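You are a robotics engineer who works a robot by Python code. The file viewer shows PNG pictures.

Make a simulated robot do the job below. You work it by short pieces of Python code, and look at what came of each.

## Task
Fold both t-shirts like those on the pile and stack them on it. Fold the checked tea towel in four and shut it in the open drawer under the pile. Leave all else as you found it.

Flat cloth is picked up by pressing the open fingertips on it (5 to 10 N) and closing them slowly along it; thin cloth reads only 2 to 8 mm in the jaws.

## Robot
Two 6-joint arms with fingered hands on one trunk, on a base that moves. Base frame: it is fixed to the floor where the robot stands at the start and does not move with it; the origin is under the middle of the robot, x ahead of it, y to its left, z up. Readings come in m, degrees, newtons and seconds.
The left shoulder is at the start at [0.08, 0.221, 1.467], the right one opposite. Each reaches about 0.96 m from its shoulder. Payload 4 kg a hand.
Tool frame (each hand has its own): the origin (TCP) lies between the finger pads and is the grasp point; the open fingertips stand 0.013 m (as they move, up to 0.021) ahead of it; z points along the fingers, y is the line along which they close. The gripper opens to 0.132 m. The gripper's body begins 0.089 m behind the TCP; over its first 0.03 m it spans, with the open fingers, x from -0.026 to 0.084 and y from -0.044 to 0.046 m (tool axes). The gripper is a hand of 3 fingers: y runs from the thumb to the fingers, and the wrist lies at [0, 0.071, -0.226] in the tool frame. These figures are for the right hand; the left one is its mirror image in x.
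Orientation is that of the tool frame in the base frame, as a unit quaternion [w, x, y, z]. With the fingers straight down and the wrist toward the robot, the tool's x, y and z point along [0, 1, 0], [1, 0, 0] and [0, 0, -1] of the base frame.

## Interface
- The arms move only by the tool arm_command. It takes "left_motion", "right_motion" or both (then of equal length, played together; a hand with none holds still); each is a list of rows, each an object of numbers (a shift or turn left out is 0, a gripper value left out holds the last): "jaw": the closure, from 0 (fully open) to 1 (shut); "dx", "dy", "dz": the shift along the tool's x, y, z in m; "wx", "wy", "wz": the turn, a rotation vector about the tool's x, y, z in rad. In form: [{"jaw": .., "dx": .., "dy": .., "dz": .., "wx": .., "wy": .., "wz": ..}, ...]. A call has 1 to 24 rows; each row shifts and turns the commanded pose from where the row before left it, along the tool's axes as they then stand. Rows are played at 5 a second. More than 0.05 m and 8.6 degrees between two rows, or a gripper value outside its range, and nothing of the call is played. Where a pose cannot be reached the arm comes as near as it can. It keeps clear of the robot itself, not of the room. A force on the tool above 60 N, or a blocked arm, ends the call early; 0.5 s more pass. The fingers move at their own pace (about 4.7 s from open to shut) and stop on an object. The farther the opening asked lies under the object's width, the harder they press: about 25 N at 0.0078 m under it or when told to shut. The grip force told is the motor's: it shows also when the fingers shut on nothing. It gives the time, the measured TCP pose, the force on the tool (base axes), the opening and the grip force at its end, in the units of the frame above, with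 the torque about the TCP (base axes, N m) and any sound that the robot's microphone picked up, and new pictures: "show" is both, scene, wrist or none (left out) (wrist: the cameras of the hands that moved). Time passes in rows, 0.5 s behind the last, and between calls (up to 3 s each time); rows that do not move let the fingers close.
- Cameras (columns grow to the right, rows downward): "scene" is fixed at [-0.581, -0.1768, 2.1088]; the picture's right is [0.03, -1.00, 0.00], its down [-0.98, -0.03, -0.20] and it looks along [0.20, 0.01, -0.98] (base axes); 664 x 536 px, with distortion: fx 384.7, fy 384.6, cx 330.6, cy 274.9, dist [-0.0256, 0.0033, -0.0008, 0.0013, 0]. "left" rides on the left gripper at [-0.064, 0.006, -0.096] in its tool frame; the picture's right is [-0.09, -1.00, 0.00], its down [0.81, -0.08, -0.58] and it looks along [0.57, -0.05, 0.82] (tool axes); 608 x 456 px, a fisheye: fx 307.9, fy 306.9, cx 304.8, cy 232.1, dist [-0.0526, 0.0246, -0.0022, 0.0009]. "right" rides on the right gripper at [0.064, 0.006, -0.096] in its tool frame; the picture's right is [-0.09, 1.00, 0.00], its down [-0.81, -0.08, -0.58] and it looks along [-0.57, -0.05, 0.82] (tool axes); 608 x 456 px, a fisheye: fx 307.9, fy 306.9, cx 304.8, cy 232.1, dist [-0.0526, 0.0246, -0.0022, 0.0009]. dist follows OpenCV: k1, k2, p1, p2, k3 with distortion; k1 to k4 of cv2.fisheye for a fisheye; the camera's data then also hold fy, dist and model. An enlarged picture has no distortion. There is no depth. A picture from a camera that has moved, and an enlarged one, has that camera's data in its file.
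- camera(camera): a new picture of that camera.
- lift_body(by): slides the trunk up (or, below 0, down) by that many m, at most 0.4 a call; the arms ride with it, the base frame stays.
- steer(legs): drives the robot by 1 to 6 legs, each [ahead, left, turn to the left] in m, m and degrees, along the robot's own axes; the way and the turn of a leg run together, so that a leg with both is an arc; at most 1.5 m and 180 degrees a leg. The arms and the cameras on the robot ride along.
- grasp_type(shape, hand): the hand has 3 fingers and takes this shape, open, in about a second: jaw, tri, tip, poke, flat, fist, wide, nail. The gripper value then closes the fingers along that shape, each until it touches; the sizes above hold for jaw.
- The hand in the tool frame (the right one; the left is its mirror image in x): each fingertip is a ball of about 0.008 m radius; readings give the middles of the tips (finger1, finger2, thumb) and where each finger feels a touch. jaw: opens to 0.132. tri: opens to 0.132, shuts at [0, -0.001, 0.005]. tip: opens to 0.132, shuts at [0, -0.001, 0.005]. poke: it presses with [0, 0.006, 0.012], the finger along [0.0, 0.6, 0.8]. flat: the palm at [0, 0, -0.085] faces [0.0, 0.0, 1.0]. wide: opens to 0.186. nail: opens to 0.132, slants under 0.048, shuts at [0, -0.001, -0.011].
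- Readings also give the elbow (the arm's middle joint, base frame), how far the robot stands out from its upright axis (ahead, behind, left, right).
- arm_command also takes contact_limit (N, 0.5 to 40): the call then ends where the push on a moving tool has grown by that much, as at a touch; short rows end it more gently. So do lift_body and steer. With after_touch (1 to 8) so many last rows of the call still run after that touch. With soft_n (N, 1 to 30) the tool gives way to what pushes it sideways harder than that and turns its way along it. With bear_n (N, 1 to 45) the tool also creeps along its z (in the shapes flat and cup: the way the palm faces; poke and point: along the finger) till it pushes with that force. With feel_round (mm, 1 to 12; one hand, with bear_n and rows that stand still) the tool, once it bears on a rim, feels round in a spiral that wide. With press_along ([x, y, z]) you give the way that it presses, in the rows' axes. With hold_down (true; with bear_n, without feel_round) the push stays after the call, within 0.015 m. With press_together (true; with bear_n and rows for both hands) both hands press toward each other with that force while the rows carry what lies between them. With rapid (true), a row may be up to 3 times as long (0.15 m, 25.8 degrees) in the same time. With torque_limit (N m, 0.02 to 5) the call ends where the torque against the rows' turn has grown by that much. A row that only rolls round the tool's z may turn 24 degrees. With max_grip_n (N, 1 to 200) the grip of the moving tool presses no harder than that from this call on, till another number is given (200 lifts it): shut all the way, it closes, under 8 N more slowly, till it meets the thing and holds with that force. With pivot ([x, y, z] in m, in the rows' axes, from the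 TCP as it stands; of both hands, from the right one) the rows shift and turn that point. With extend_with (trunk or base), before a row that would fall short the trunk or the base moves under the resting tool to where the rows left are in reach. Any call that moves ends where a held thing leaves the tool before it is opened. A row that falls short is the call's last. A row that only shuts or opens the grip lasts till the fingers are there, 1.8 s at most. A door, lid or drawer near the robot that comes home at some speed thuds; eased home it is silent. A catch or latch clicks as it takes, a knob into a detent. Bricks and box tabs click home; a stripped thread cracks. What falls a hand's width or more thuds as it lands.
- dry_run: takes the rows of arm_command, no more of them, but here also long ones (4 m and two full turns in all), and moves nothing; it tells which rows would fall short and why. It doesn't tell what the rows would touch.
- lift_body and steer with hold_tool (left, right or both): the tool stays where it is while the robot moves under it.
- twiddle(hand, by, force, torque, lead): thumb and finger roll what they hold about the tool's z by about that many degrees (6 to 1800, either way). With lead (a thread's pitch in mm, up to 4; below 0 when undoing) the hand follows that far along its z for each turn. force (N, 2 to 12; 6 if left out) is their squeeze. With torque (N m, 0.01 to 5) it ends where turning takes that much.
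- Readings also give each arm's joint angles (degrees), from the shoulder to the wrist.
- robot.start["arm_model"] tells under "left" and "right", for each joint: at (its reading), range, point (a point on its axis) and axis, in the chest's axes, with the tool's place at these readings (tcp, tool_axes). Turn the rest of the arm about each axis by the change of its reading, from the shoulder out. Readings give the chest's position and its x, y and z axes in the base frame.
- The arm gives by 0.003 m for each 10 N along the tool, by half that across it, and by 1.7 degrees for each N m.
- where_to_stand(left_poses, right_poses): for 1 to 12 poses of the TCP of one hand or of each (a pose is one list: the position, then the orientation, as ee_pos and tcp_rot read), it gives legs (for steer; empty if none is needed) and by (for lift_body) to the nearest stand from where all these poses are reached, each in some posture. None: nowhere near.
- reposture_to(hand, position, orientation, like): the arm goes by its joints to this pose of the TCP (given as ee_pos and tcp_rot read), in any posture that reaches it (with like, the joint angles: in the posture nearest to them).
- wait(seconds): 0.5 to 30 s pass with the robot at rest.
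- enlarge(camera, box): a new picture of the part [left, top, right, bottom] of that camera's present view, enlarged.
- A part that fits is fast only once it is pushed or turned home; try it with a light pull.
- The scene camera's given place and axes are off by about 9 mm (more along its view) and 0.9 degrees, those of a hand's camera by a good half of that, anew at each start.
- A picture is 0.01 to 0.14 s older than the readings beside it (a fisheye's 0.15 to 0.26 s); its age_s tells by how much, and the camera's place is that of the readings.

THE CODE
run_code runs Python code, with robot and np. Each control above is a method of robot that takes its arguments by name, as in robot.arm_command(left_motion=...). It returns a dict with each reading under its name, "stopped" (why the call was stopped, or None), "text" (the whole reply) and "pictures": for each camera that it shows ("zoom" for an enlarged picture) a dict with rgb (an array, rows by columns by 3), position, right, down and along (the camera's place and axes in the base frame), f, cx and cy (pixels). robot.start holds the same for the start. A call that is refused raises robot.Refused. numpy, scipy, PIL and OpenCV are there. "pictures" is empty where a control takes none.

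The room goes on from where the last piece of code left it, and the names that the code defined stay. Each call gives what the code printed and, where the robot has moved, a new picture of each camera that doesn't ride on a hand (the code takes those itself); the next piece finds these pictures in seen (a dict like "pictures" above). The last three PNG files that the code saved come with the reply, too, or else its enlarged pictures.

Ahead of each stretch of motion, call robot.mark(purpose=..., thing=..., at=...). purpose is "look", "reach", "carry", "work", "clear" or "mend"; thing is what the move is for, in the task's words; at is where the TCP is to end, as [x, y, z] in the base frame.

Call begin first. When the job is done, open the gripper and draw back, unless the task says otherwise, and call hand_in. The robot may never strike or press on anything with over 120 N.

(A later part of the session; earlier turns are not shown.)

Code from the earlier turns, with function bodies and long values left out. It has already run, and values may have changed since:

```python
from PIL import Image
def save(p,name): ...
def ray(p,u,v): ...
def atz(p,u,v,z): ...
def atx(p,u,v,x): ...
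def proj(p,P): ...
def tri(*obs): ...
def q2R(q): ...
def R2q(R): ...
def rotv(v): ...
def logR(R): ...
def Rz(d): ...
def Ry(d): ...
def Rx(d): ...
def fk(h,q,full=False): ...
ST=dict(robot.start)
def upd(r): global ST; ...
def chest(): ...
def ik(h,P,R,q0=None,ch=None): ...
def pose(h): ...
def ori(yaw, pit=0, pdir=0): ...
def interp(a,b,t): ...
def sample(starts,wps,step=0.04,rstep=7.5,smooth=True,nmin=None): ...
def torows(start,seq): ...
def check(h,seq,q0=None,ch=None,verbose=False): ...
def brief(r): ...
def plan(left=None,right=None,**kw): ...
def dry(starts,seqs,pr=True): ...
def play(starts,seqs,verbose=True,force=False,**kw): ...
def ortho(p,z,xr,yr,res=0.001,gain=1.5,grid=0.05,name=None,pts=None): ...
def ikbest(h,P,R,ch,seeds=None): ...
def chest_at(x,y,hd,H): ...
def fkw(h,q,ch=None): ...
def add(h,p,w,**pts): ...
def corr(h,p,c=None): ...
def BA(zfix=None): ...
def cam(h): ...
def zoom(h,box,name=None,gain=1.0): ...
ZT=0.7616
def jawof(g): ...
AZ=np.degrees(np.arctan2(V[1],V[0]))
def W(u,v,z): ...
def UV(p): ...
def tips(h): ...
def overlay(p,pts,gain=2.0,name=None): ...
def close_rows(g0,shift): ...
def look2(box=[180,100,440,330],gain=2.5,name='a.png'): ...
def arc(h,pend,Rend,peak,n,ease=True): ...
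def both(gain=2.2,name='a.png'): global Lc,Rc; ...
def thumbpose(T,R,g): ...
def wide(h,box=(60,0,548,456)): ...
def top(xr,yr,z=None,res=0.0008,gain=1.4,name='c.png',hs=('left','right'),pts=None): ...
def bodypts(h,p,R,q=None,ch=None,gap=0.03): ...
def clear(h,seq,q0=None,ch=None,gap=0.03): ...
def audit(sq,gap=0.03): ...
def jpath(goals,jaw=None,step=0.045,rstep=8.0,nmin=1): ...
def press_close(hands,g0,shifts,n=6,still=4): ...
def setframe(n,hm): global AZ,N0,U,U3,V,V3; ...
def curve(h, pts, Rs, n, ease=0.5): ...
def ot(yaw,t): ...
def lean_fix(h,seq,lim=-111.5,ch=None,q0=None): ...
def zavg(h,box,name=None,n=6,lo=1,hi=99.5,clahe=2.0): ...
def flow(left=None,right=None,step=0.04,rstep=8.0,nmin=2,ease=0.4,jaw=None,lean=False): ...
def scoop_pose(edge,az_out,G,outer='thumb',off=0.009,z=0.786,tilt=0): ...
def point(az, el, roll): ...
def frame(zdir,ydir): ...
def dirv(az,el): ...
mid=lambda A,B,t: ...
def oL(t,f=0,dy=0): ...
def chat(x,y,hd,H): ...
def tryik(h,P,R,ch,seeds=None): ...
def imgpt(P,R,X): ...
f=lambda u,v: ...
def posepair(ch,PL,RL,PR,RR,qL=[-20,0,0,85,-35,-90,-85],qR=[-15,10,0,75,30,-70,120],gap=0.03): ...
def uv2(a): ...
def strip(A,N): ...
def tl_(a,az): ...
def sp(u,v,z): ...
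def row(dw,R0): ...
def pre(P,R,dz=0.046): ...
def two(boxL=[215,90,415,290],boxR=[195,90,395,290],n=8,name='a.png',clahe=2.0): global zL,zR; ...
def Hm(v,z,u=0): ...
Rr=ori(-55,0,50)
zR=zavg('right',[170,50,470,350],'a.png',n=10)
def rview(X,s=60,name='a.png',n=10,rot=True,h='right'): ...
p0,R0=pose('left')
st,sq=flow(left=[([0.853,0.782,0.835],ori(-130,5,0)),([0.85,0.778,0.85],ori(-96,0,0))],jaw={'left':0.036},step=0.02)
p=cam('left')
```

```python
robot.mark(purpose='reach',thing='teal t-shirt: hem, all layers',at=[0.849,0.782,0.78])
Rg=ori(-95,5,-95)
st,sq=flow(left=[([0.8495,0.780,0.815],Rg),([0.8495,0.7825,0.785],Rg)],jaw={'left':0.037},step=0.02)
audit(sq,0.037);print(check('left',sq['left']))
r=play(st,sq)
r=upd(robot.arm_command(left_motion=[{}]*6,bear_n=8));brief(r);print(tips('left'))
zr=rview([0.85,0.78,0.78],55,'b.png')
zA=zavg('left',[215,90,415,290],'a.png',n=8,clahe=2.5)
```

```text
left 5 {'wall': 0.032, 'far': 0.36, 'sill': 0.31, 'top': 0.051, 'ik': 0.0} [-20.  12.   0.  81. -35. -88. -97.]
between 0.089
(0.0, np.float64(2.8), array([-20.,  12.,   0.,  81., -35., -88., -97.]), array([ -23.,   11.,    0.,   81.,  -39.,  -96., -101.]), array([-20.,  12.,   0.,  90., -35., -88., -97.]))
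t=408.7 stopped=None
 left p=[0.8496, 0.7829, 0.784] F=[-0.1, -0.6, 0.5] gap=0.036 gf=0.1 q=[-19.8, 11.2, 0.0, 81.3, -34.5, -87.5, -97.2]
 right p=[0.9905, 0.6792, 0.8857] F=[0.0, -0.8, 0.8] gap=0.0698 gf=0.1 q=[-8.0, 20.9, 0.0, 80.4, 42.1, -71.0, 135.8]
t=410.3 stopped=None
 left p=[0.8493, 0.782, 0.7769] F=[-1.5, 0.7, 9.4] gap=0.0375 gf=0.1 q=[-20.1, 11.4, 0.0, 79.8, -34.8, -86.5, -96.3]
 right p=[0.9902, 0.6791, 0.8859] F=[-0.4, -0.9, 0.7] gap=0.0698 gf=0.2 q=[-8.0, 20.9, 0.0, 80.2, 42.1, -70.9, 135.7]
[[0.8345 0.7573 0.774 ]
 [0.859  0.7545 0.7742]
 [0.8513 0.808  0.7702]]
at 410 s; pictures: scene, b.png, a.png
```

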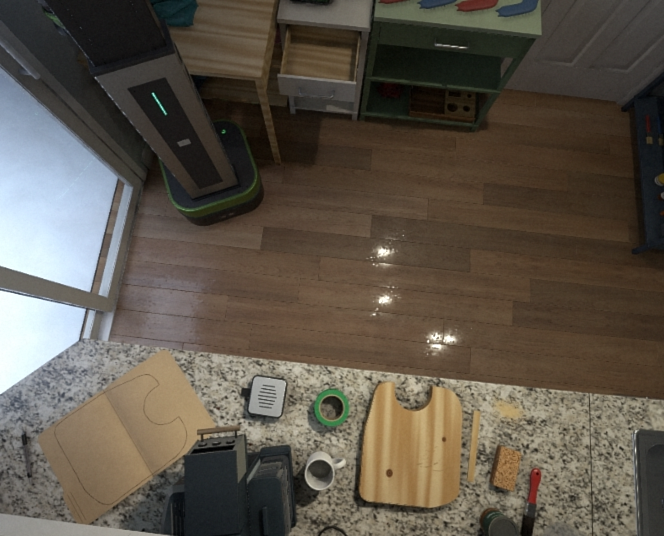

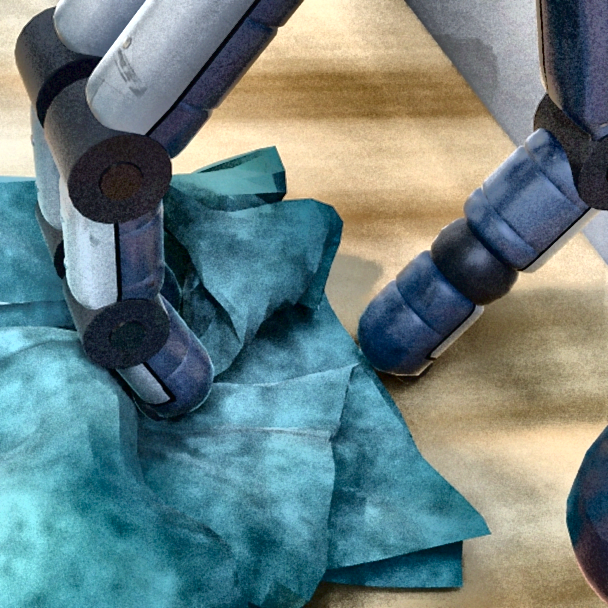

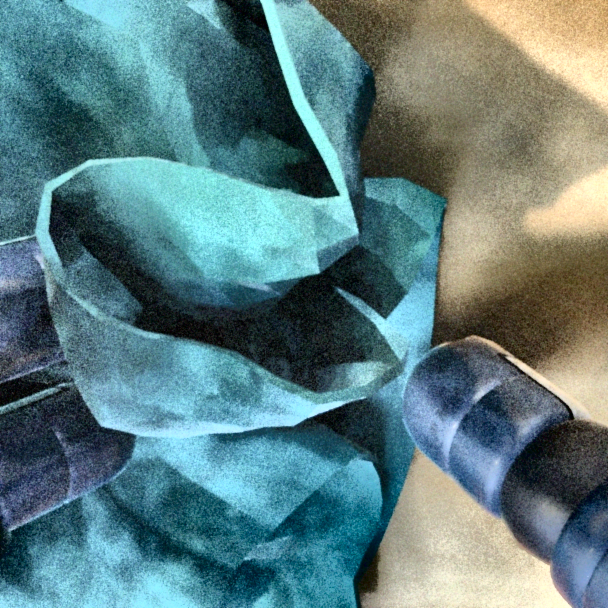

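```python
r=press_close(['left'],0.0375,{'left':0.014},n=8,still=1);print(ST['left_fingertips'])
robot.mark(purpose='work',thing='teal t-shirt: fold the hem up to the collar',at=[0.82,0.47,0.80])
r=upd(robot.lift_body(by=0.05));brief(r)
zr=rview([0.85,0.76,0.80],60,'b.png')
zA=zavg('left',[150,30,470,350],'a.png',n=8,clahe=2.5)
```

```text
t=412.8 stopped=None
 left p=[0.8489, 0.7683, 0.7743] F=[-0.1, 2.1, 7.8] gap=0.0096 gf=25.3 q=[-21.7, 11.2, 0.0, 79.6, -34.8, -87.1, -94.7]
 right p=[0.9902, 0.6794, 0.8853] F=[0.2, -0.4, 0.9] gap=0.0698 gf=0.1 q=[-8.0, 20.9, 0.0, 80.2, 42.1, -70.9, 135.7]
[[-0.0121, 0.0068, 0.0021], [0.0119, 0.0018, 0.0005], [-0.0002, -0.0041, -0.0012]]
t=414.1 stopped=None
 left p=[0.8484, 0.7672, 0.8205] F=[-0.2, -0.6, -0.2] gap=0.0059 gf=25.3 q=[-21.9, 11.1, 0.0, 79.2, -34.7, -86.8, -94.3]
 right p=[0.9908, 0.6795, 0.9349] F=[0.7, -0.9, 0.8] gap=0.0698 gf=0.1 q=[-8.0, 20.9, 0.0, 80.3, 42.1, -70.9, 135.7]
at 416 s; pictures: scene, b.png, a.png
```

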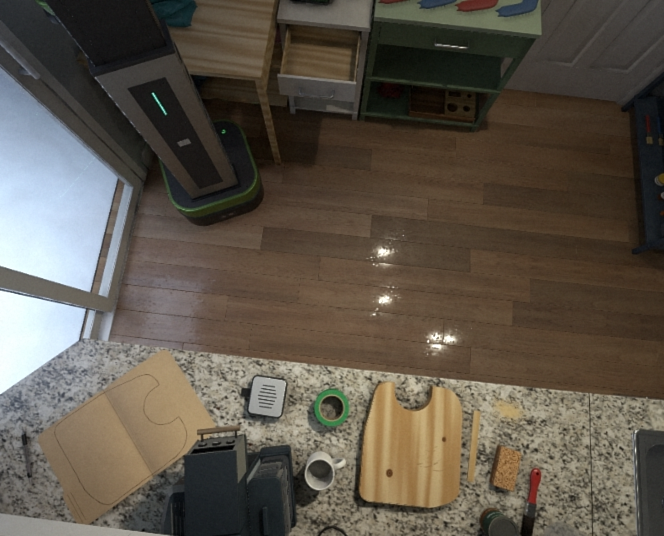

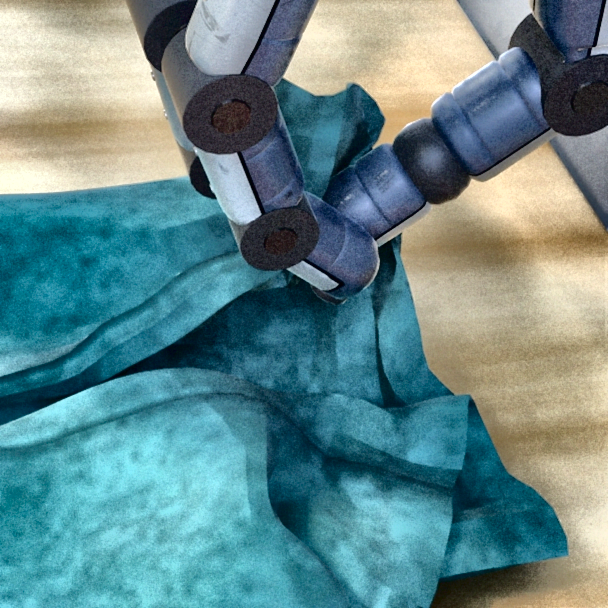

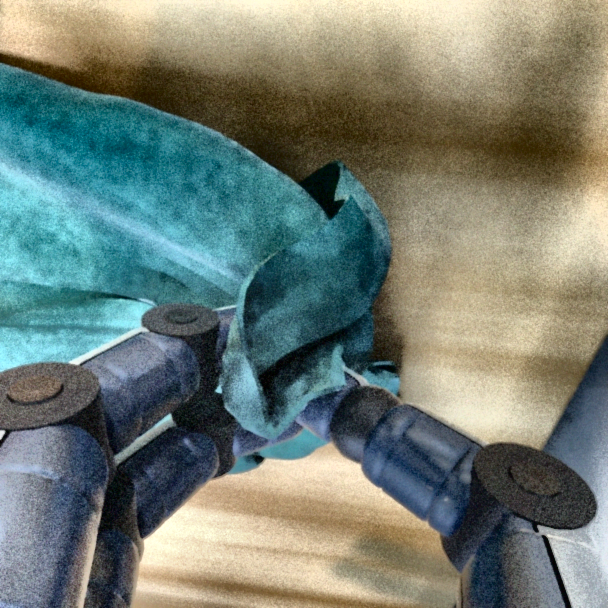

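```python
top((0.70,1.02),(0.38,0.86),z=ZT+0.004,res=0.0007,gain=2.8,name='c.png',hs=('left','right'))
setframe([0.817,0.432],[0.850,0.80]);print(AZ,UV(pose('left')[0]))
def oL2(t,f=0,dy=0): return tl_(f,AZ)@ori(AZ-90-dy,t,AZ+90)
Lp=[(W(0.30,-0.003,0.855),oL2(0,2,1)),(W(0.215,-0.012,0.89),oL2(4,6,3)),(W(0.135,-0.02,0.875),oL2(8,9,4)),(W(0.075,-0.016,0.838),oL2(12,8,4)),(W(0.04,0.002,0.803),oL2(14,4,2))]
Rp=[([1.0,0.55,0.92],ori(-100,15,140)),([0.99,0.42,0.90],ori(-100,15,150))]
st,sq=flow(left=Lp,right=Rp,step=0.025)
audit(sq,0.05);print(check('left',sq['left']),check('right',sq['right']),dry(st,sq))
```

```text
-5.124230732233224 [0.3367 0.0013]
left 18 {'wall': 0.053, 'far': 0.364, 'sill': 0.314, 'top': 0.057, 'ik': 0.0} [ -64.   33.    0.   37.  -45. -102.  -50.]
right 18 {'wall': 0.146, 'far': 0.131, 'sill': 0.081, 'top': 0.161, 'ik': 0.0} [ 20.  14.   0.  85.  47. -98. 114.]
between -0.006
left hand would fall short: row 14, 15, 16, 17 (row 14: the arm would meet the other arm; short by 0.015 m and 1.0 degrees; no clear posture reaches the last pose from here; it does with the base 0.0 m ahead and -0.1 to the left; it does with the tool turned by [-3.0, -29.0, -7.0] degrees about the base axes; with extend_with the robot looks for a place from which the rows are in reach)
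left fingertips at the last pose, as now bent (base frame): [[0.811, 0.466, 0.798], [0.835, 0.469, 0.802], [0.823, 0.474, 0.805]]
right fingertips at the last pose, as now bent (base frame): [[0.991, 0.377, 0.889], [0.968, 0.381, 0.895], [0.996, 0.464, 0.901]]
(0.0, np.float64(10.1), array([ -64.,   33.,    0.,   37.,  -45., -102.,  -50.]), array([ -64.,    7.,    0.,   37.,  -49., -108.,  -94.]), array([-23.,  33.,   0.,  93., -36., -88., -50.])) (0.0, np.float64(2.1), array([ 20.,  14.,   0.,  85.,  47., -98., 114.]), array([ -7.,  14.,   0.,  80.,  43., -98., 114.]), array([ 20.,  21.,   0.,  85.,  48., -72., 135.])) False
at 416 s; pictures: scene, c.png
```

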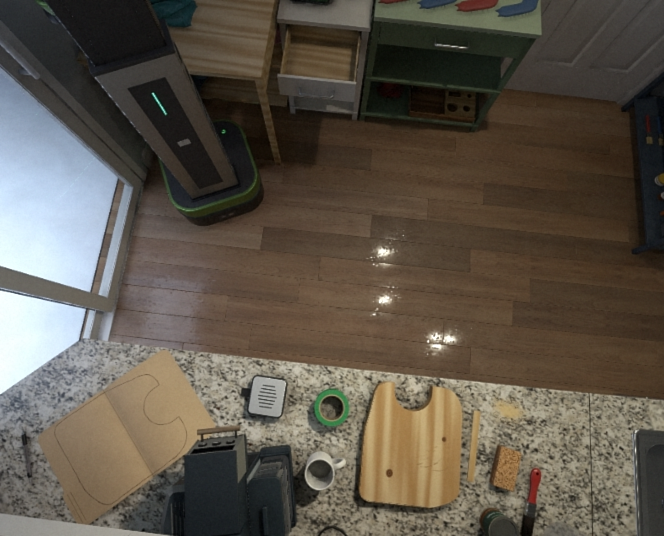

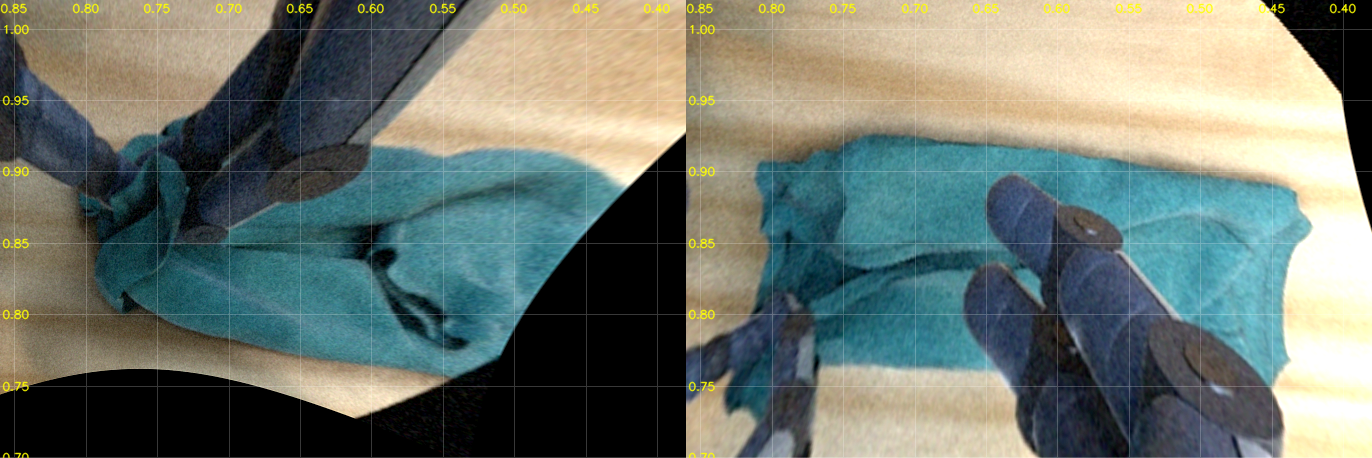

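```python
Rp=[([1.01,0.50,0.93],ori(-105,18,130)),([0.99,0.31,0.935],ori(-115,20,120))]
st,sq=flow(left=Lp,right=Rp,step=0.028)
audit(sq,0.05);print(check('left',sq['left']),check('right',sq['right']),dry(st,sq))
SQ=sq;k=[i for i,x in enumerate(sq['left']) if UV(x[0])[0]<0.175][0]+1;print(k,len(sq['left']))
r=play(st,{h:SQ[h][:k] for h in SQ})
zr=rview([0.84,0.62,0.82],75,'b.png')
zA=zavg('left',[120,0,500,340],'a.png',n=8,clahe=2.5)
```

```text
left 16 {'wall': 0.054, 'far': 0.364, 'sill': 0.314, 'top': 0.057, 'ik': 0.0} [ -64.   33.    0.   37.  -45. -102.  -50.]
right 16 {'wall': 0.154, 'far': 0.117, 'sill': 0.067, 'top': 0.185, 'ik': 0.0} [  38.   12.    0.   91.   55. -102.  118.]
between 0.023
(0.0, np.float64(11.3), array([ -64.,   33.,    0.,   37.,  -45., -102.,  -50.]), array([ -64.,    7.,    0.,   37.,  -49., -108.,  -94.]), array([-24.,  33.,   0.,  93., -36., -88., -50.])) (0.0, np.float64(3.4), array([  38.,   12.,    0.,   91.,   55., -102.,  118.]), array([  -6.,   12.,    0.,   81.,   43., -102.,  118.]), array([ 38.,  20.,   0.,  91.,  55., -72., 134.])) True
9 16
t=419.3 stopped=None
 left p=[0.8122, 0.5924, 0.8826] F=[-1.0, -0.6, 0.0] gap=0.0059 gf=25.2 q=[-51.6, 8.5, 0.0, 89.8, -48.2, -106.1, -76.7]
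 right p=[1.0084, 0.4604, 0.9305] F=[0.5, -0.6, 1.2] gap=0.0698 gf=0.1 q=[18.1, 14.8, 0.0, 87.4, 51.8, -91.5, 123.3]
at 422 s; pictures: scene, b.png, a.png
```

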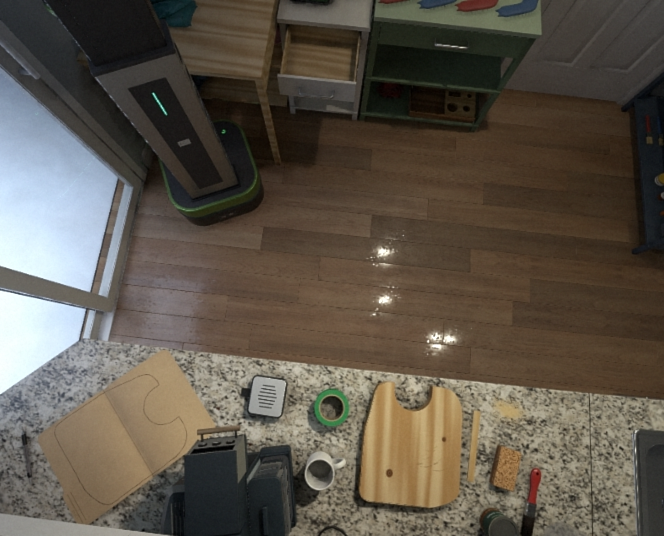

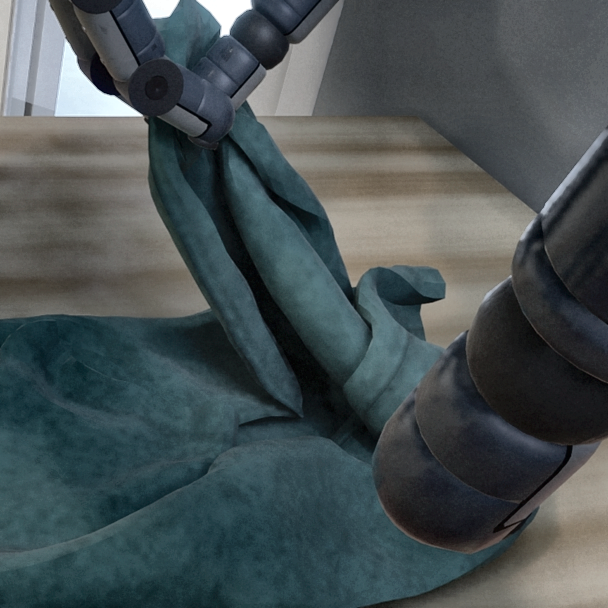

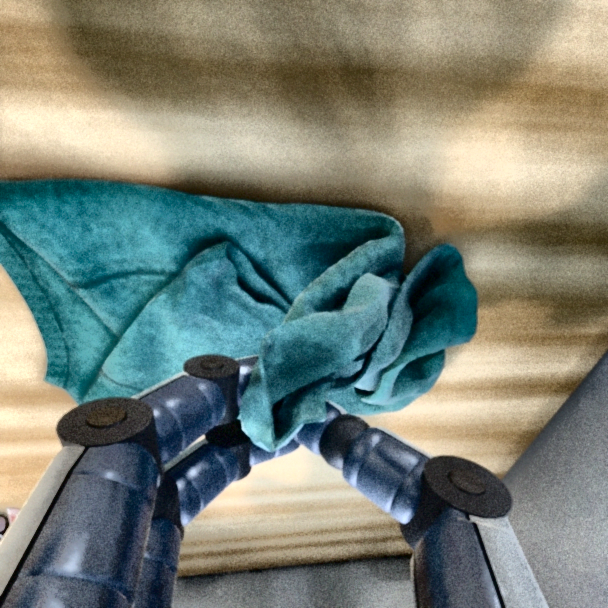

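```python
robot.mark(purpose='look',thing='teal t-shirt: the lagging far side of the hem',at=[1.0,0.62,0.90])
st,sq=flow(right=[([1.01,0.62,0.90],ori(-95,18,140))],jaw={'right':0.075},step=0.035)
audit(sq,0.075);print(check('right',sq['right']))
r=play(st,sq)
zr=rview([0.85,0.66,0.80],75,'b.png',n=14)
zA=zavg('left',[280,110,450,280],'a.png',n=14,clahe=2.5)
top((0.70,1.02),(0.38,0.86),z=ZT+0.008,res=0.0007,gain=2.8,name='c.png',hs=('left','right'))
```

```text
right 6 {'wall': 0.188, 'far': 0.119, 'sill': 0.069, 'top': 0.154, 'ik': 0.0} [  0.  26.   0.  66.  51. -80. 119.]
between 0.004
(0.0, np.float64(4.5), array([  0.,  26.,   0.,  66.,  51., -80., 119.]), array([  0.,  16.,   0.,  66.,  51., -90., 119.]), array([ 16.,  26.,   0.,  85.,  52., -80., 123.]))
t=424.5 stopped=None
 left p=[0.8121, 0.5927, 0.8826] F=[-1.0, -0.6, 0.1] gap=0.0059 gf=24.8 q=[-51.7, 8.5, 0.0, 89.8, -48.2, -106.1, -76.7]
 right p=[1.0101, 0.6203, 0.8996] F=[0.1, -0.4, 1.5] gap=0.0753 gf=0.0 q=[0.0, 25.2, 0.0, 67.3, 50.4, -80.4, 119.5]
at 425 s; pictures: scene, b.png, a.png, c.png
```

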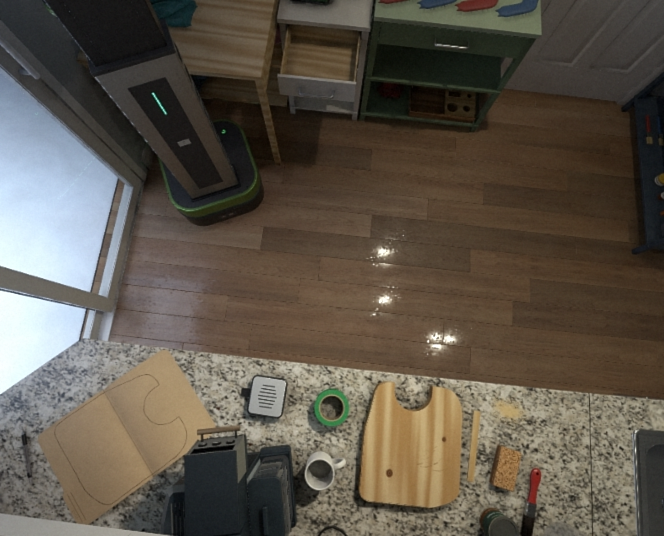

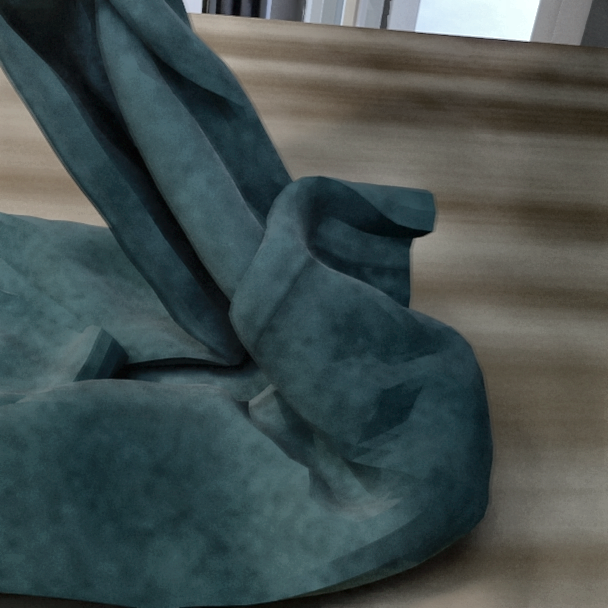

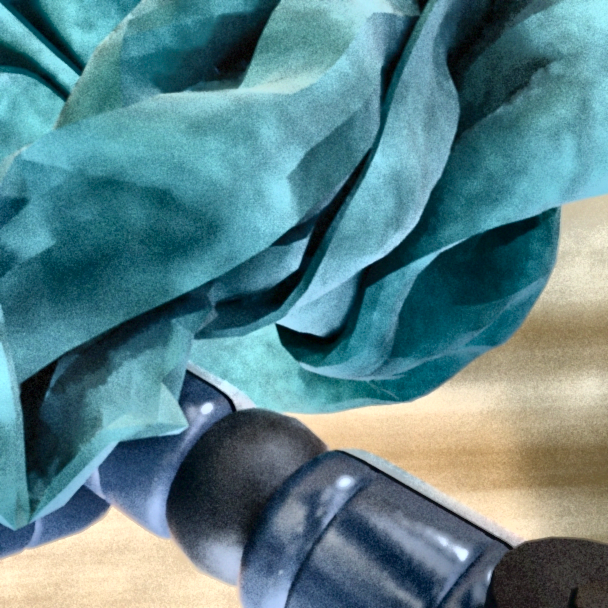

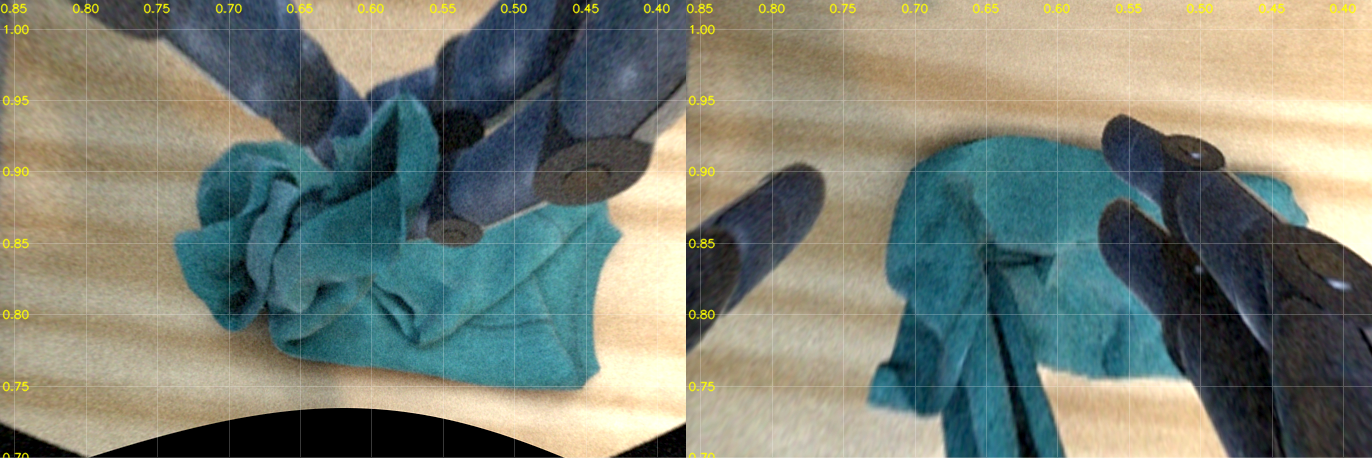

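```python
robot.mark(purpose='mend',thing='teal t-shirt: lay the hem back for a two-handed fold',at=[0.80,0.77,0.80])
st,sq=flow(left=[([0.808,0.655,0.905],ori(-100,8,0)),([0.805,0.72,0.875],ori(-102,6,0)),([0.805,0.765,0.82],ori(-105,6,0))],step=0.025)
audit(sq,0.05);print(check('left',sq['left']))
r=play(st,sq)
zr=rview([0.84,0.70,0.80],75,'b.png',n=14)
zA=zavg('left',[120,20,480,380],'a.png',n=10,clahe=2.5)
top((0.70,1.02),(0.38,0.86),z=ZT+0.008,res=0.0007,gain=2.8,name='c.png',hs=('right',))
```

```text
left 12 {'wall': 0.055, 'far': 0.411, 'sill': 0.361, 'top': 0.088, 'ik': 0.0} [-25.  -1.   0.  92. -40. -78. -96.]
between 0.015
(0.0, np.float64(3.5), array([-25.,  -1.,   0.,  92., -40., -78., -96.]), array([ -50.,   -1.,    0.,   92.,  -48., -106.,  -96.]), array([-25.,   8.,   0., 102., -40., -78., -79.]))
t=428.3 stopped=None
 left p=[0.805, 0.7651, 0.8198] F=[-0.1, -0.8, 0.4] gap=0.0059 gf=25.0 q=[-24.8, -1.2, 0.0, 92.3, -40.1, -78.5, -95.8]
 right p=[1.0099, 0.6211, 0.8998] F=[0.5, -0.3, 1.3] gap=0.0753 gf=0.0 q=[0.0, 25.2, 0.0, 67.3, 50.5, -80.4, 119.5]
at 428 s; pictures: scene, b.png, a.png, c.png
```

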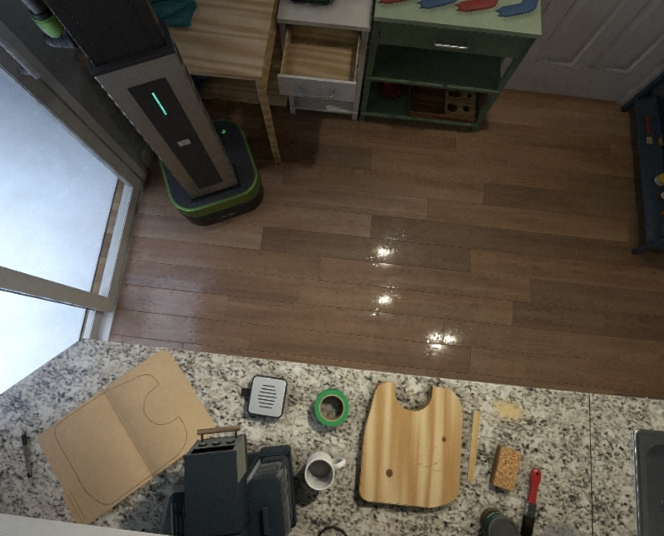

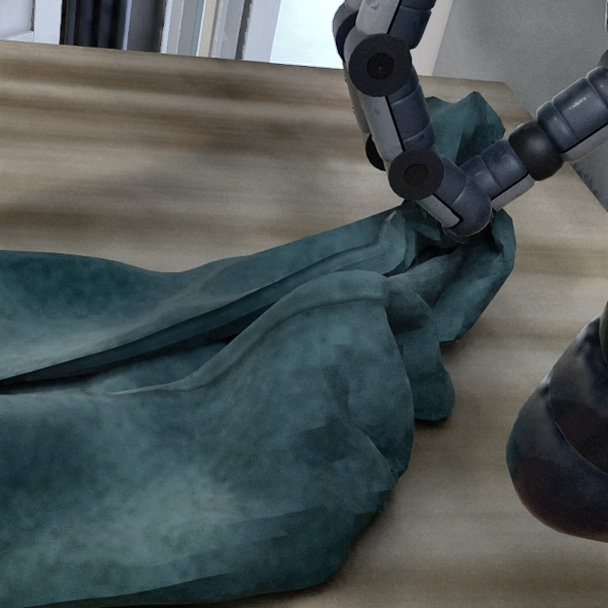

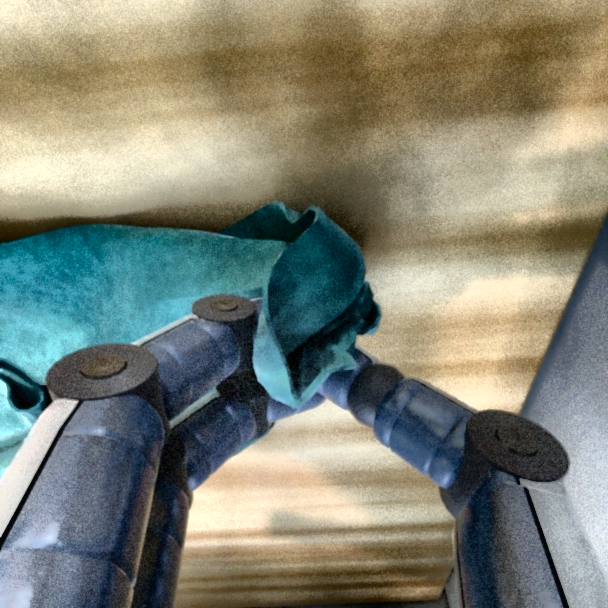

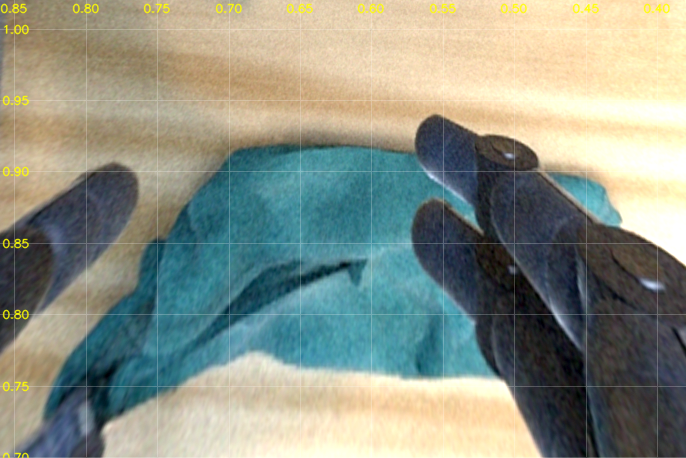

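```python
from scipy.optimize import minimize
def hand_R(A,side,fw,dy): return tl_(side,A-90)@ori(A-180+dy,fw,A)
def evalpair(ch,PL,RL,PR,RR,qL,qR,gap=0.03):
    ql,el=ik('left',PL,RL,qL,ch);qr,er=ik('right',PR,RR,qR,ch)
    A_=bodypts('left',PL,RL,ql,ch,gap);B_=bodypts('right',PR,RR,qr,ch,gap)
    # denser forearms
    def fa(h,q):
        c,C=ch;pts=fk(h,q,True)[2];e=c+C@pts[3];w_=c+C@pts[5];return [(e+(w_-e)*t,0.05) for t in(0.15,0.5,0.83)]
    A_+=fa('left',ql);B_+=fa('right',qr)
    a=np.array([x for x,_ in A_]);ra=np.array([x for _,x in A_]);b=np.array([x for x,_ in B_]);rb=np.array([x for _,x in B_])
    d=(np.linalg.norm(a[:,None]-b[None],axis=2)-ra[:,None]-rb[None]).min()
    return ql,el,qr,er,d
import itertools
def best(ch,w,A,u,z,fw0,vv=0.05):
    out=[]
    for tl,tr,fl,fr in itertools.product((0,15,30),(0,-12),(0,15),(0,)):
        ql,el,qr,er,d=evalpair(ch,w(u,-vv,z),hand_R(A,tl,fw0+fl,0),w(u,vv,z),hand_R(A,tr,fw0+fr,0),[-30,0,0,85,-35,-80,-100],[0,0,0,85,30,-70,130])
        if el<1e-3 and er<1e-3 and min(ql[3],qr[3])>20: out.append((round(d,3),tl,tr,fl,ql.round().astype(int).tolist(),qr.round().astype(int).tolist()))
    ok=[o for o in out if o[0]>0.025]
    return min(ok,key=lambda o:o[1]-o[2]+o[3]) if ok else (max(out) if out else None)
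for b,A,N in [((0.40,0.48,22,1.45),85,(0.817,0.432)),((0.40,0.48,22,1.42),66,(0.81,0.43)),((0.34,0.43,32,1.42),66,(0.74,0.44)),((0.30,0.42,36,1.42),52,(0.66,0.48))]:
    ch=chat(*b);w=strip(A,N);print(b,A,w(0.37,0,0)[:2])
    for u,z,t in[(0.35,0.777,0),(0.21,0.885,4),(0.04,0.80,10)]: print('  ',u,best(ch,w,A,u,z,t))
```

```text
(0.4, 0.48, 22, 1.45) 85 [0.8492 0.8006]
   0.35 (np.float64(0.038), 15, 0, 0, [-21, -4, 0, 88, -41, -70, -80], [-28, 27, 0, 46, 32, -44, 128])
   0.21 (np.float64(0.026), 15, -12, 0, [-46, -3, 0, 103, -47, -100, -73], [-11, 9, 0, 90, 41, -78, 132])
   0.04 (np.float64(-0.007), 30, -12, 15, [-76, 23, 0, 45, -54, -111, -21], [14, -3, 0, 88, 51, -84, 104])
(0.4, 0.48, 22, 1.42) 66 [0.9605 0.768 ]
   0.35 (np.float64(0.031), 0, -12, 0, [-23, 18, 0, 66, -39, -71, -104], [-15, 38, 0, 32, 40, -45, 133])
   0.21 (np.float64(0.033), 15, 0, 0, [-41, 2, 0, 102, -43, -86, -93], [-10, 5, 0, 100, 25, -69, 145])
   0.04 (np.float64(0.028), 30, -12, 0, [-71, 0, 0, 85, -56, -89, -48], [18, -10, 0, 100, 50, -76, 117])
(0.34, 0.43, 32, 1.42) 66 [0.8905 0.778 ]
   0.35 (np.float64(0.035), 0, -12, 0, [-26, 25, 0, 56, -38, -64, -108], [-10, 34, 0, 39, 36, -44, 140])
   0.21 (np.float64(0.04), 15, 0, 0, [-41, 5, 0, 100, -39, -80, -101], [-6, 3, 0, 102, 20, -67, 151])
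   0.04 (np.float64(0.045), 30, 0, 0, [-70, -3, 0, 89, -56, -80, -55], [15, -20, 0, 109, 42, -59, 118])
(0.3, 0.42, 36, 1.42) 52 [0.8878 0.7716]
   0.35 (np.float64(0.036), 0, -12, 0, [-27, 36, 0, 37, -36, -48, -118], [-4, 30, 0, 46, 26, -41, 158])
   0.21 (np.float64(0.035), 0, -12, 0, [-41, 13, 0, 90, -36, -78, -124], [0, 2, 0, 103, 22, -65, 167])
   0.04 (np.float64(0.043), 15, 0, 0, [-63, -6, 0, 96, -49, -72, -85], [3, -28, 0, 114, 23, -40, 150])
at 428 s; pictures: none, as the robot has not moved
```

```python
st,sq=flow(left=[([0.772,0.760,0.792],ori(-112,6,0))],step=0.015)
sq['left']+= [[sq['left'][-1][0],sq['left'][-1][1],jawof(0.034)]]
r=play(st,sq)
st,sq=flow(left=[([0.768,0.760,0.83],ori(-118,6,0)),([0.745,0.755,0.875],ori(-150,12,0))],right=[([0.90,0.70,0.885],ori(-60,6,50))],jaw={'left':0.045,'right':0.045},step=0.03)
audit(sq,0.045);print(check('left',sq['left']),check('right',sq['right']))
r=play(st,sq)
two([190,60,450,320],[170,60,430,320],n=12,clahe=2.5)
top((0.70,0.96),(0.58,0.86),z=ZT+0.02,res=0.0005,gain=3,name='c.png')
```

```text
t=430.2 stopped=None
 left p=[0.772, 0.7606, 0.7925] F=[-0.2, -0.5, 0.5] gap=0.0332 gf=0.0 q=[-25.7, -6.8, 0.0, 93.3, -40.7, -71.0, -98.2]
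 right p=[1.0099, 0.6212, 0.8999] F=[0.5, -0.6, 1.5] gap=0.0753 gf=0.0 q=[0.0, 25.3, 0.0, 67.2, 50.5, -80.3, 119.5]
left 7 {'wall': 0.061, 'far': 0.457, 'sill': 0.414, 'top': 0.076, 'ik': 0.0} [ -21.  -20.    0.  116.  -24.  -50. -141.]
right 7 {'wall': 0.127, 'far': 0.141, 'sill': 0.093, 'top': 0.153, 'ik': 0.0} [-19.  16.   0.  82.  40. -84.  99.]
between 0.066
(0.0, np.float64(7.6), array([ -21.,  -20.,    0.,  116.,  -24.,  -50., -141.]), array([ -25.,  -20.,    0.,   97.,  -40.,  -72., -141.]), array([ -21.,   -7.,    0.,  116.,  -24.,  -50., -102.])) (0.0, np.float64(3.4), array([-19.,  16.,   0.,  82.,  40., -84.,  99.]), array([-19.,  16.,   0.,  69.,  40., -84.,  99.]), array([ -2.,  24.,   0.,  82.,  50., -81., 117.]))
t=432.8 stopped=None
 left p=[0.7448, 0.7543, 0.8741] F=[-0.8, -1.0, 0.0] gap=0.0431 gf=0.0 q=[-21.3, -20.7, 0.0, 116.3, -24.0, -49.7, -140.8]
 right p=[0.8999, 0.6983, 0.8854] F=[-0.2, -1.2, 0.5] gap=0.045 gf=0.3 q=[-18.5, 15.4, 0.0, 82.5, 40.4, -84.6, 99.3]
at 433 s; pictures: scene, a.png, c.png
```

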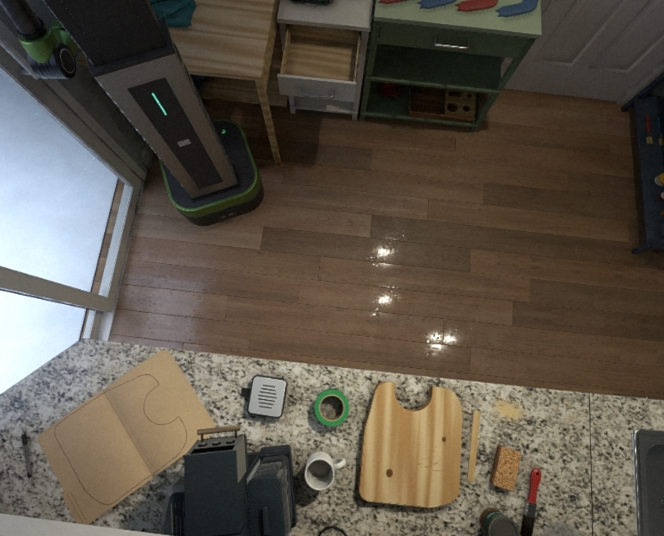

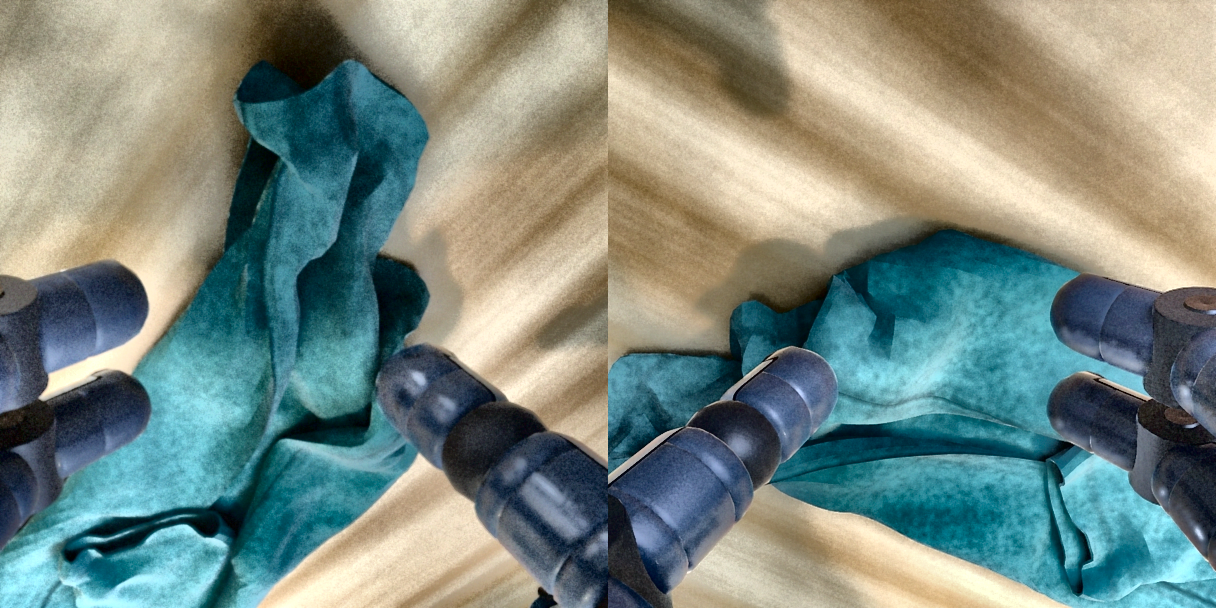

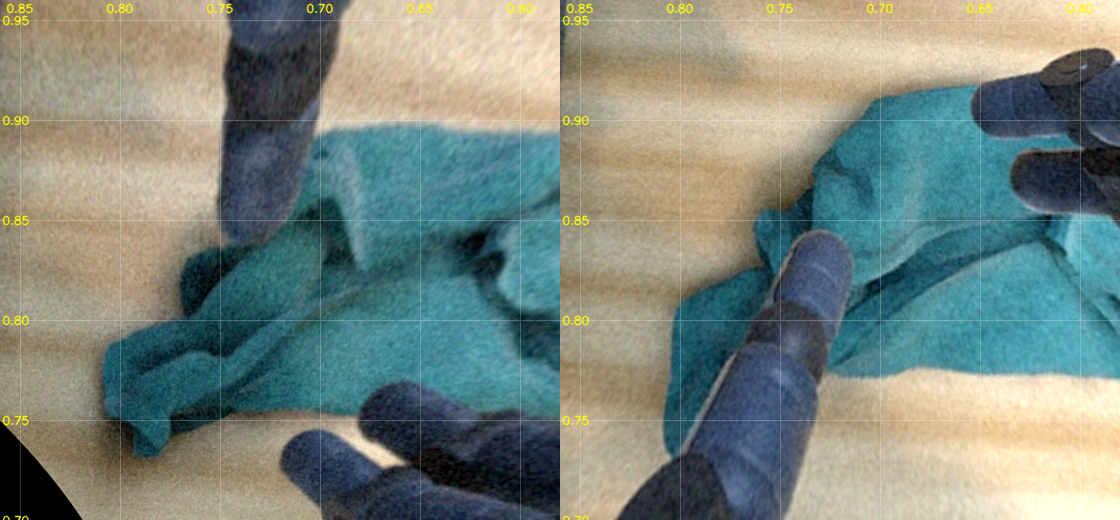

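```python
zL1,zR1=zL,zR
st,sq=flow(left=[([0.742,0.778,0.85],ori(-155,14,20))],right=[([0.865,0.745,0.862],ori(-38,2,50))],jaw={'left':0.04,'right':0.045},step=0.02)
audit(sq,0.045);print(check('left',sq['left']),check('right',sq['right']))
r=play(st,sq)
two([200,70,440,310],[190,70,430,310],n=12,clahe=2.5)
top((0.70,0.96),(0.58,0.86),z=ZT+0.02,res=0.0005,gain=3,name='c.png')
```

```text
left 4 {'wall': 0.043, 'far': 0.463, 'sill': 0.441, 'top': 0.106, 'ik': 0.0} [ -19.  -21.    0.  112.  -25.  -41. -146.]
right 4 {'wall': 0.063, 'far': 0.279, 'sill': 0.229, 'top': 0.133, 'ik': 0.0} [-25.  24.   0.  66.  40. -92.  85.]
between 0.015
(0.0, np.float64(2.5), array([ -19.,  -21.,    0.,  112.,  -25.,  -41., -146.]), array([ -21.,  -21.,    0.,  112.,  -25.,  -48., -146.]), array([ -19.,  -21.,    0.,  115.,  -24.,  -41., -142.])) (0.0, np.float64(4.9), array([-25.,  24.,   0.,  66.,  40., -92.,  85.]), array([-25.,  17.,   0.,  66.,  40., -92.,  85.]), array([-20.,  24.,   0.,  79.,  41., -86.,  96.]))
t=434.1 stopped=None
 left p=[0.7416, 0.7786, 0.8495] F=[-0.9, -0.6, 0.1] gap=0.0412 gf=0.1 q=[-18.9, -21.7, 0.0, 112.0, -26.6, -41.3, -145.2]
 right p=[0.8645, 0.745, 0.8618] F=[-0.1, -0.9, 0.5] gap=0.045 gf=0.0 q=[-25.2, 24.2, 0.0, 66.2, 40.0, -92.1, 85.3]
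at 434 s; pictures: scene, a.png, c.png
```

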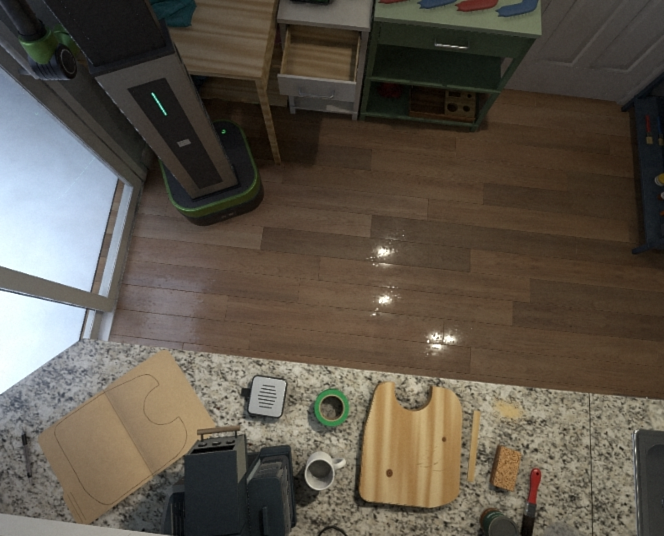

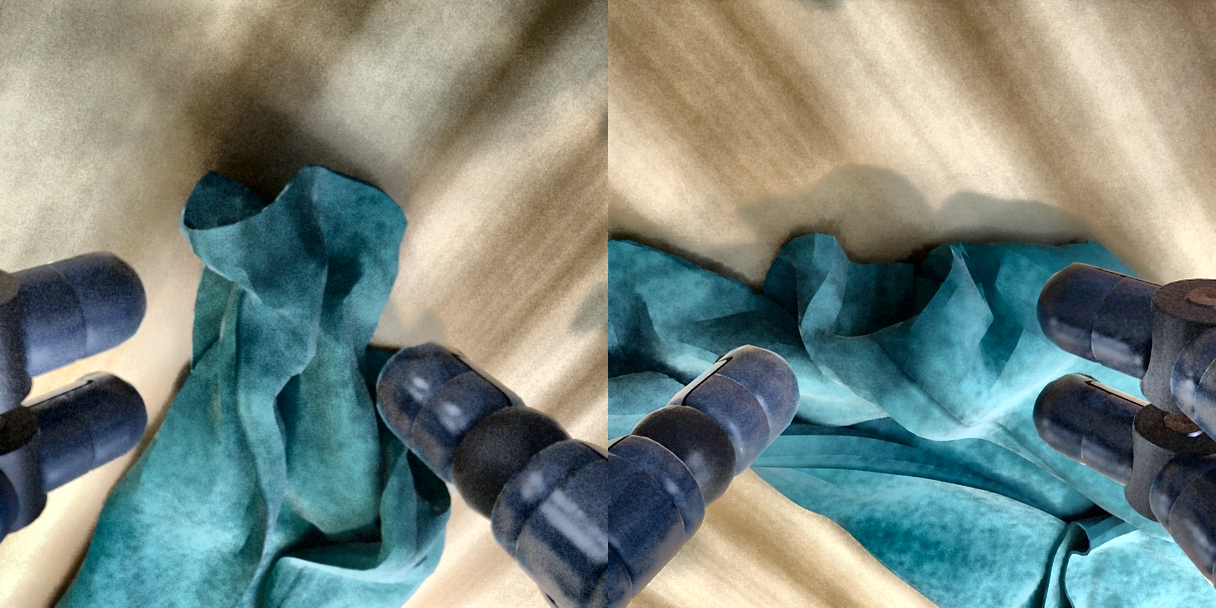

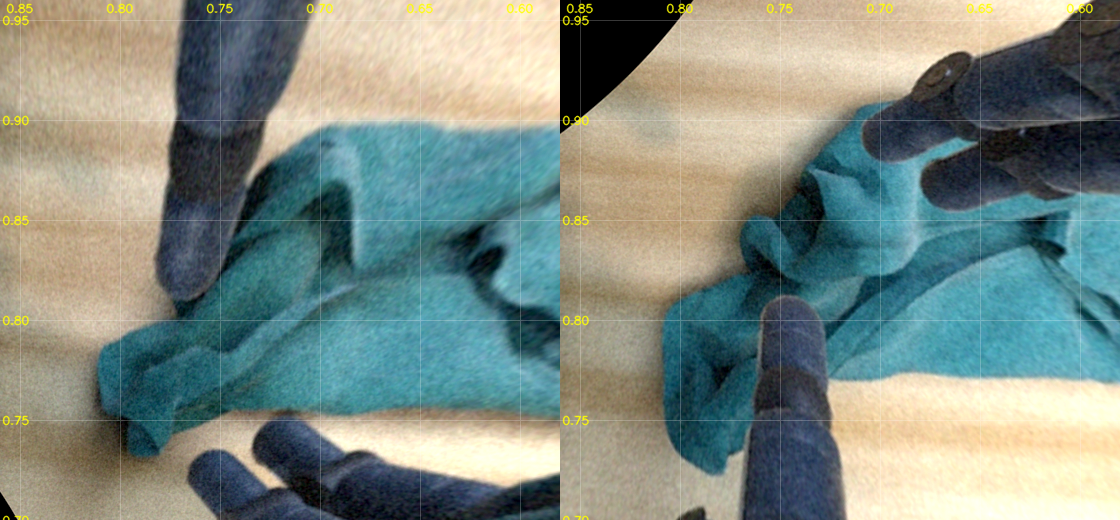

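```python
zL2,zR2=zL,zR
two([260,125,380,245],[245,140,365,260],n=20,clahe=3)
for k,a,b in [('near tip',(234,102),(180,226)),('near top',(262,60),(210,171)),('near B',(350,60),(315,165)),('near mid',(338,243),(308,368)),('near C',(282,160),(245,288))]:
    print(k,tri((zL1,*a),(zL2,*b)))
for k,a,b in [('far peak',(226,274),(343,246)),('far tail',(140,300),(215,234)),('far notch',(272,317),(385,322))]:
    print(k,tri((zR1,*a),(zR2,*b)))
```

```text
near tip (array([0.7334, 0.7803, 0.7816]), [0.0002, 0.0002])
near top (array([0.7392, 0.7919, 0.7627]), [0.0005, 0.0005])
near B (array([0.7568, 0.8074, 0.7781]), [0.0014, 0.0014])
near mid (array([0.7701, 0.7704, 0.8108]), [0.0006, 0.0006])
near C (array([0.748 , 0.7784, 0.8001]), [0.0008, 0.0008])
far peak (array([0.8737, 0.7332, 0.7697]), [0.0001, 0.0001])
far tail (array([0.8463, 0.7621, 0.7648]), [0.0002, 0.0002])
far notch (array([0.8701, 0.7104, 0.783 ]), [0.0004, 0.0004])
at 434 s; pictures: a.png
```

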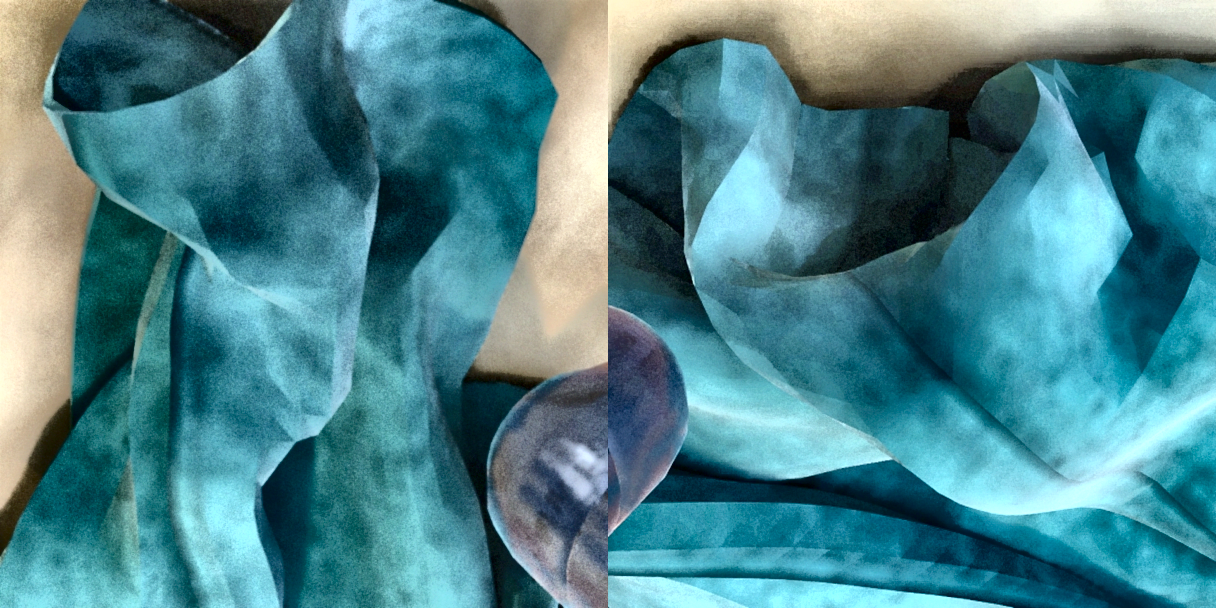

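```python
print(tri((zR1,335,398),(zR2,365,432)), tri((zR1,200,345),(zR2,262,335)))
for uv in[(247,275),(340,112),(452,475),(282,458),(85,270)]:
    print(uv,[atz(zR,*uv,z).round(3).tolist() for z in(0.765,0.785,0.80,0.815)])
print([ (z,proj(zL2,atz(zR,247,275,z)[None])[0].round()) for z in(0.785,0.795,0.805,0.815)])
print([ (z,proj(zR1,atz(zR,247,275,z)[None])[0].round()) for z in(0.785,0.795,0.805,0.815)])
print([ (z,proj(zL2,atz(zR,452,475,z)[None])[0].round()) for z in(0.785,0.795,0.805,0.815)])
```

```text
(array([0.8307, 0.6656, 0.7516]), [0.0031, 0.0031]) (array([0.8391, 0.7315, 0.7739]), [0.0034, 0.0034])
(247, 275) [[0.833, 0.726, 0.765], [0.84, 0.733, 0.785], [0.846, 0.738, 0.8], [0.851, 0.743, 0.815]]
(340, 112) [[0.86, 0.735, 0.765], [0.865, 0.741, 0.785], [0.868, 0.745, 0.8], [0.871, 0.749, 0.815]]
(452, 475) [[0.832, 0.678, 0.765], [0.839, 0.689, 0.785], [0.845, 0.698, 0.8], [0.85, 0.706, 0.815]]
(282, 458) [[0.814, 0.699, 0.765], [0.823, 0.708, 0.785], [0.83, 0.715, 0.8], [0.837, 0.722, 0.815]]
(85, 270) [[0.816, 0.743, 0.765], [0.825, 0.748, 0.785], [0.832, 0.752, 0.8], [0.838, 0.756, 0.815]]
[(0.785, array([389., 476.])), (0.795, array([414., 491.])), (0.805, array([441., 508.])), (0.815, array([469., 525.]))]
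[(0.785, array([191., 361.])), (0.795, array([179., 361.])), (0.805, array([167., 360.])), (0.815, array([153., 360.]))]
[(0.785, array([321., 557.])), (0.795, array([345., 570.])), (0.805, array([371., 583.])), (0.815, array([400., 597.]))]
at 434 s; pictures: none, as the robot has not moved
```

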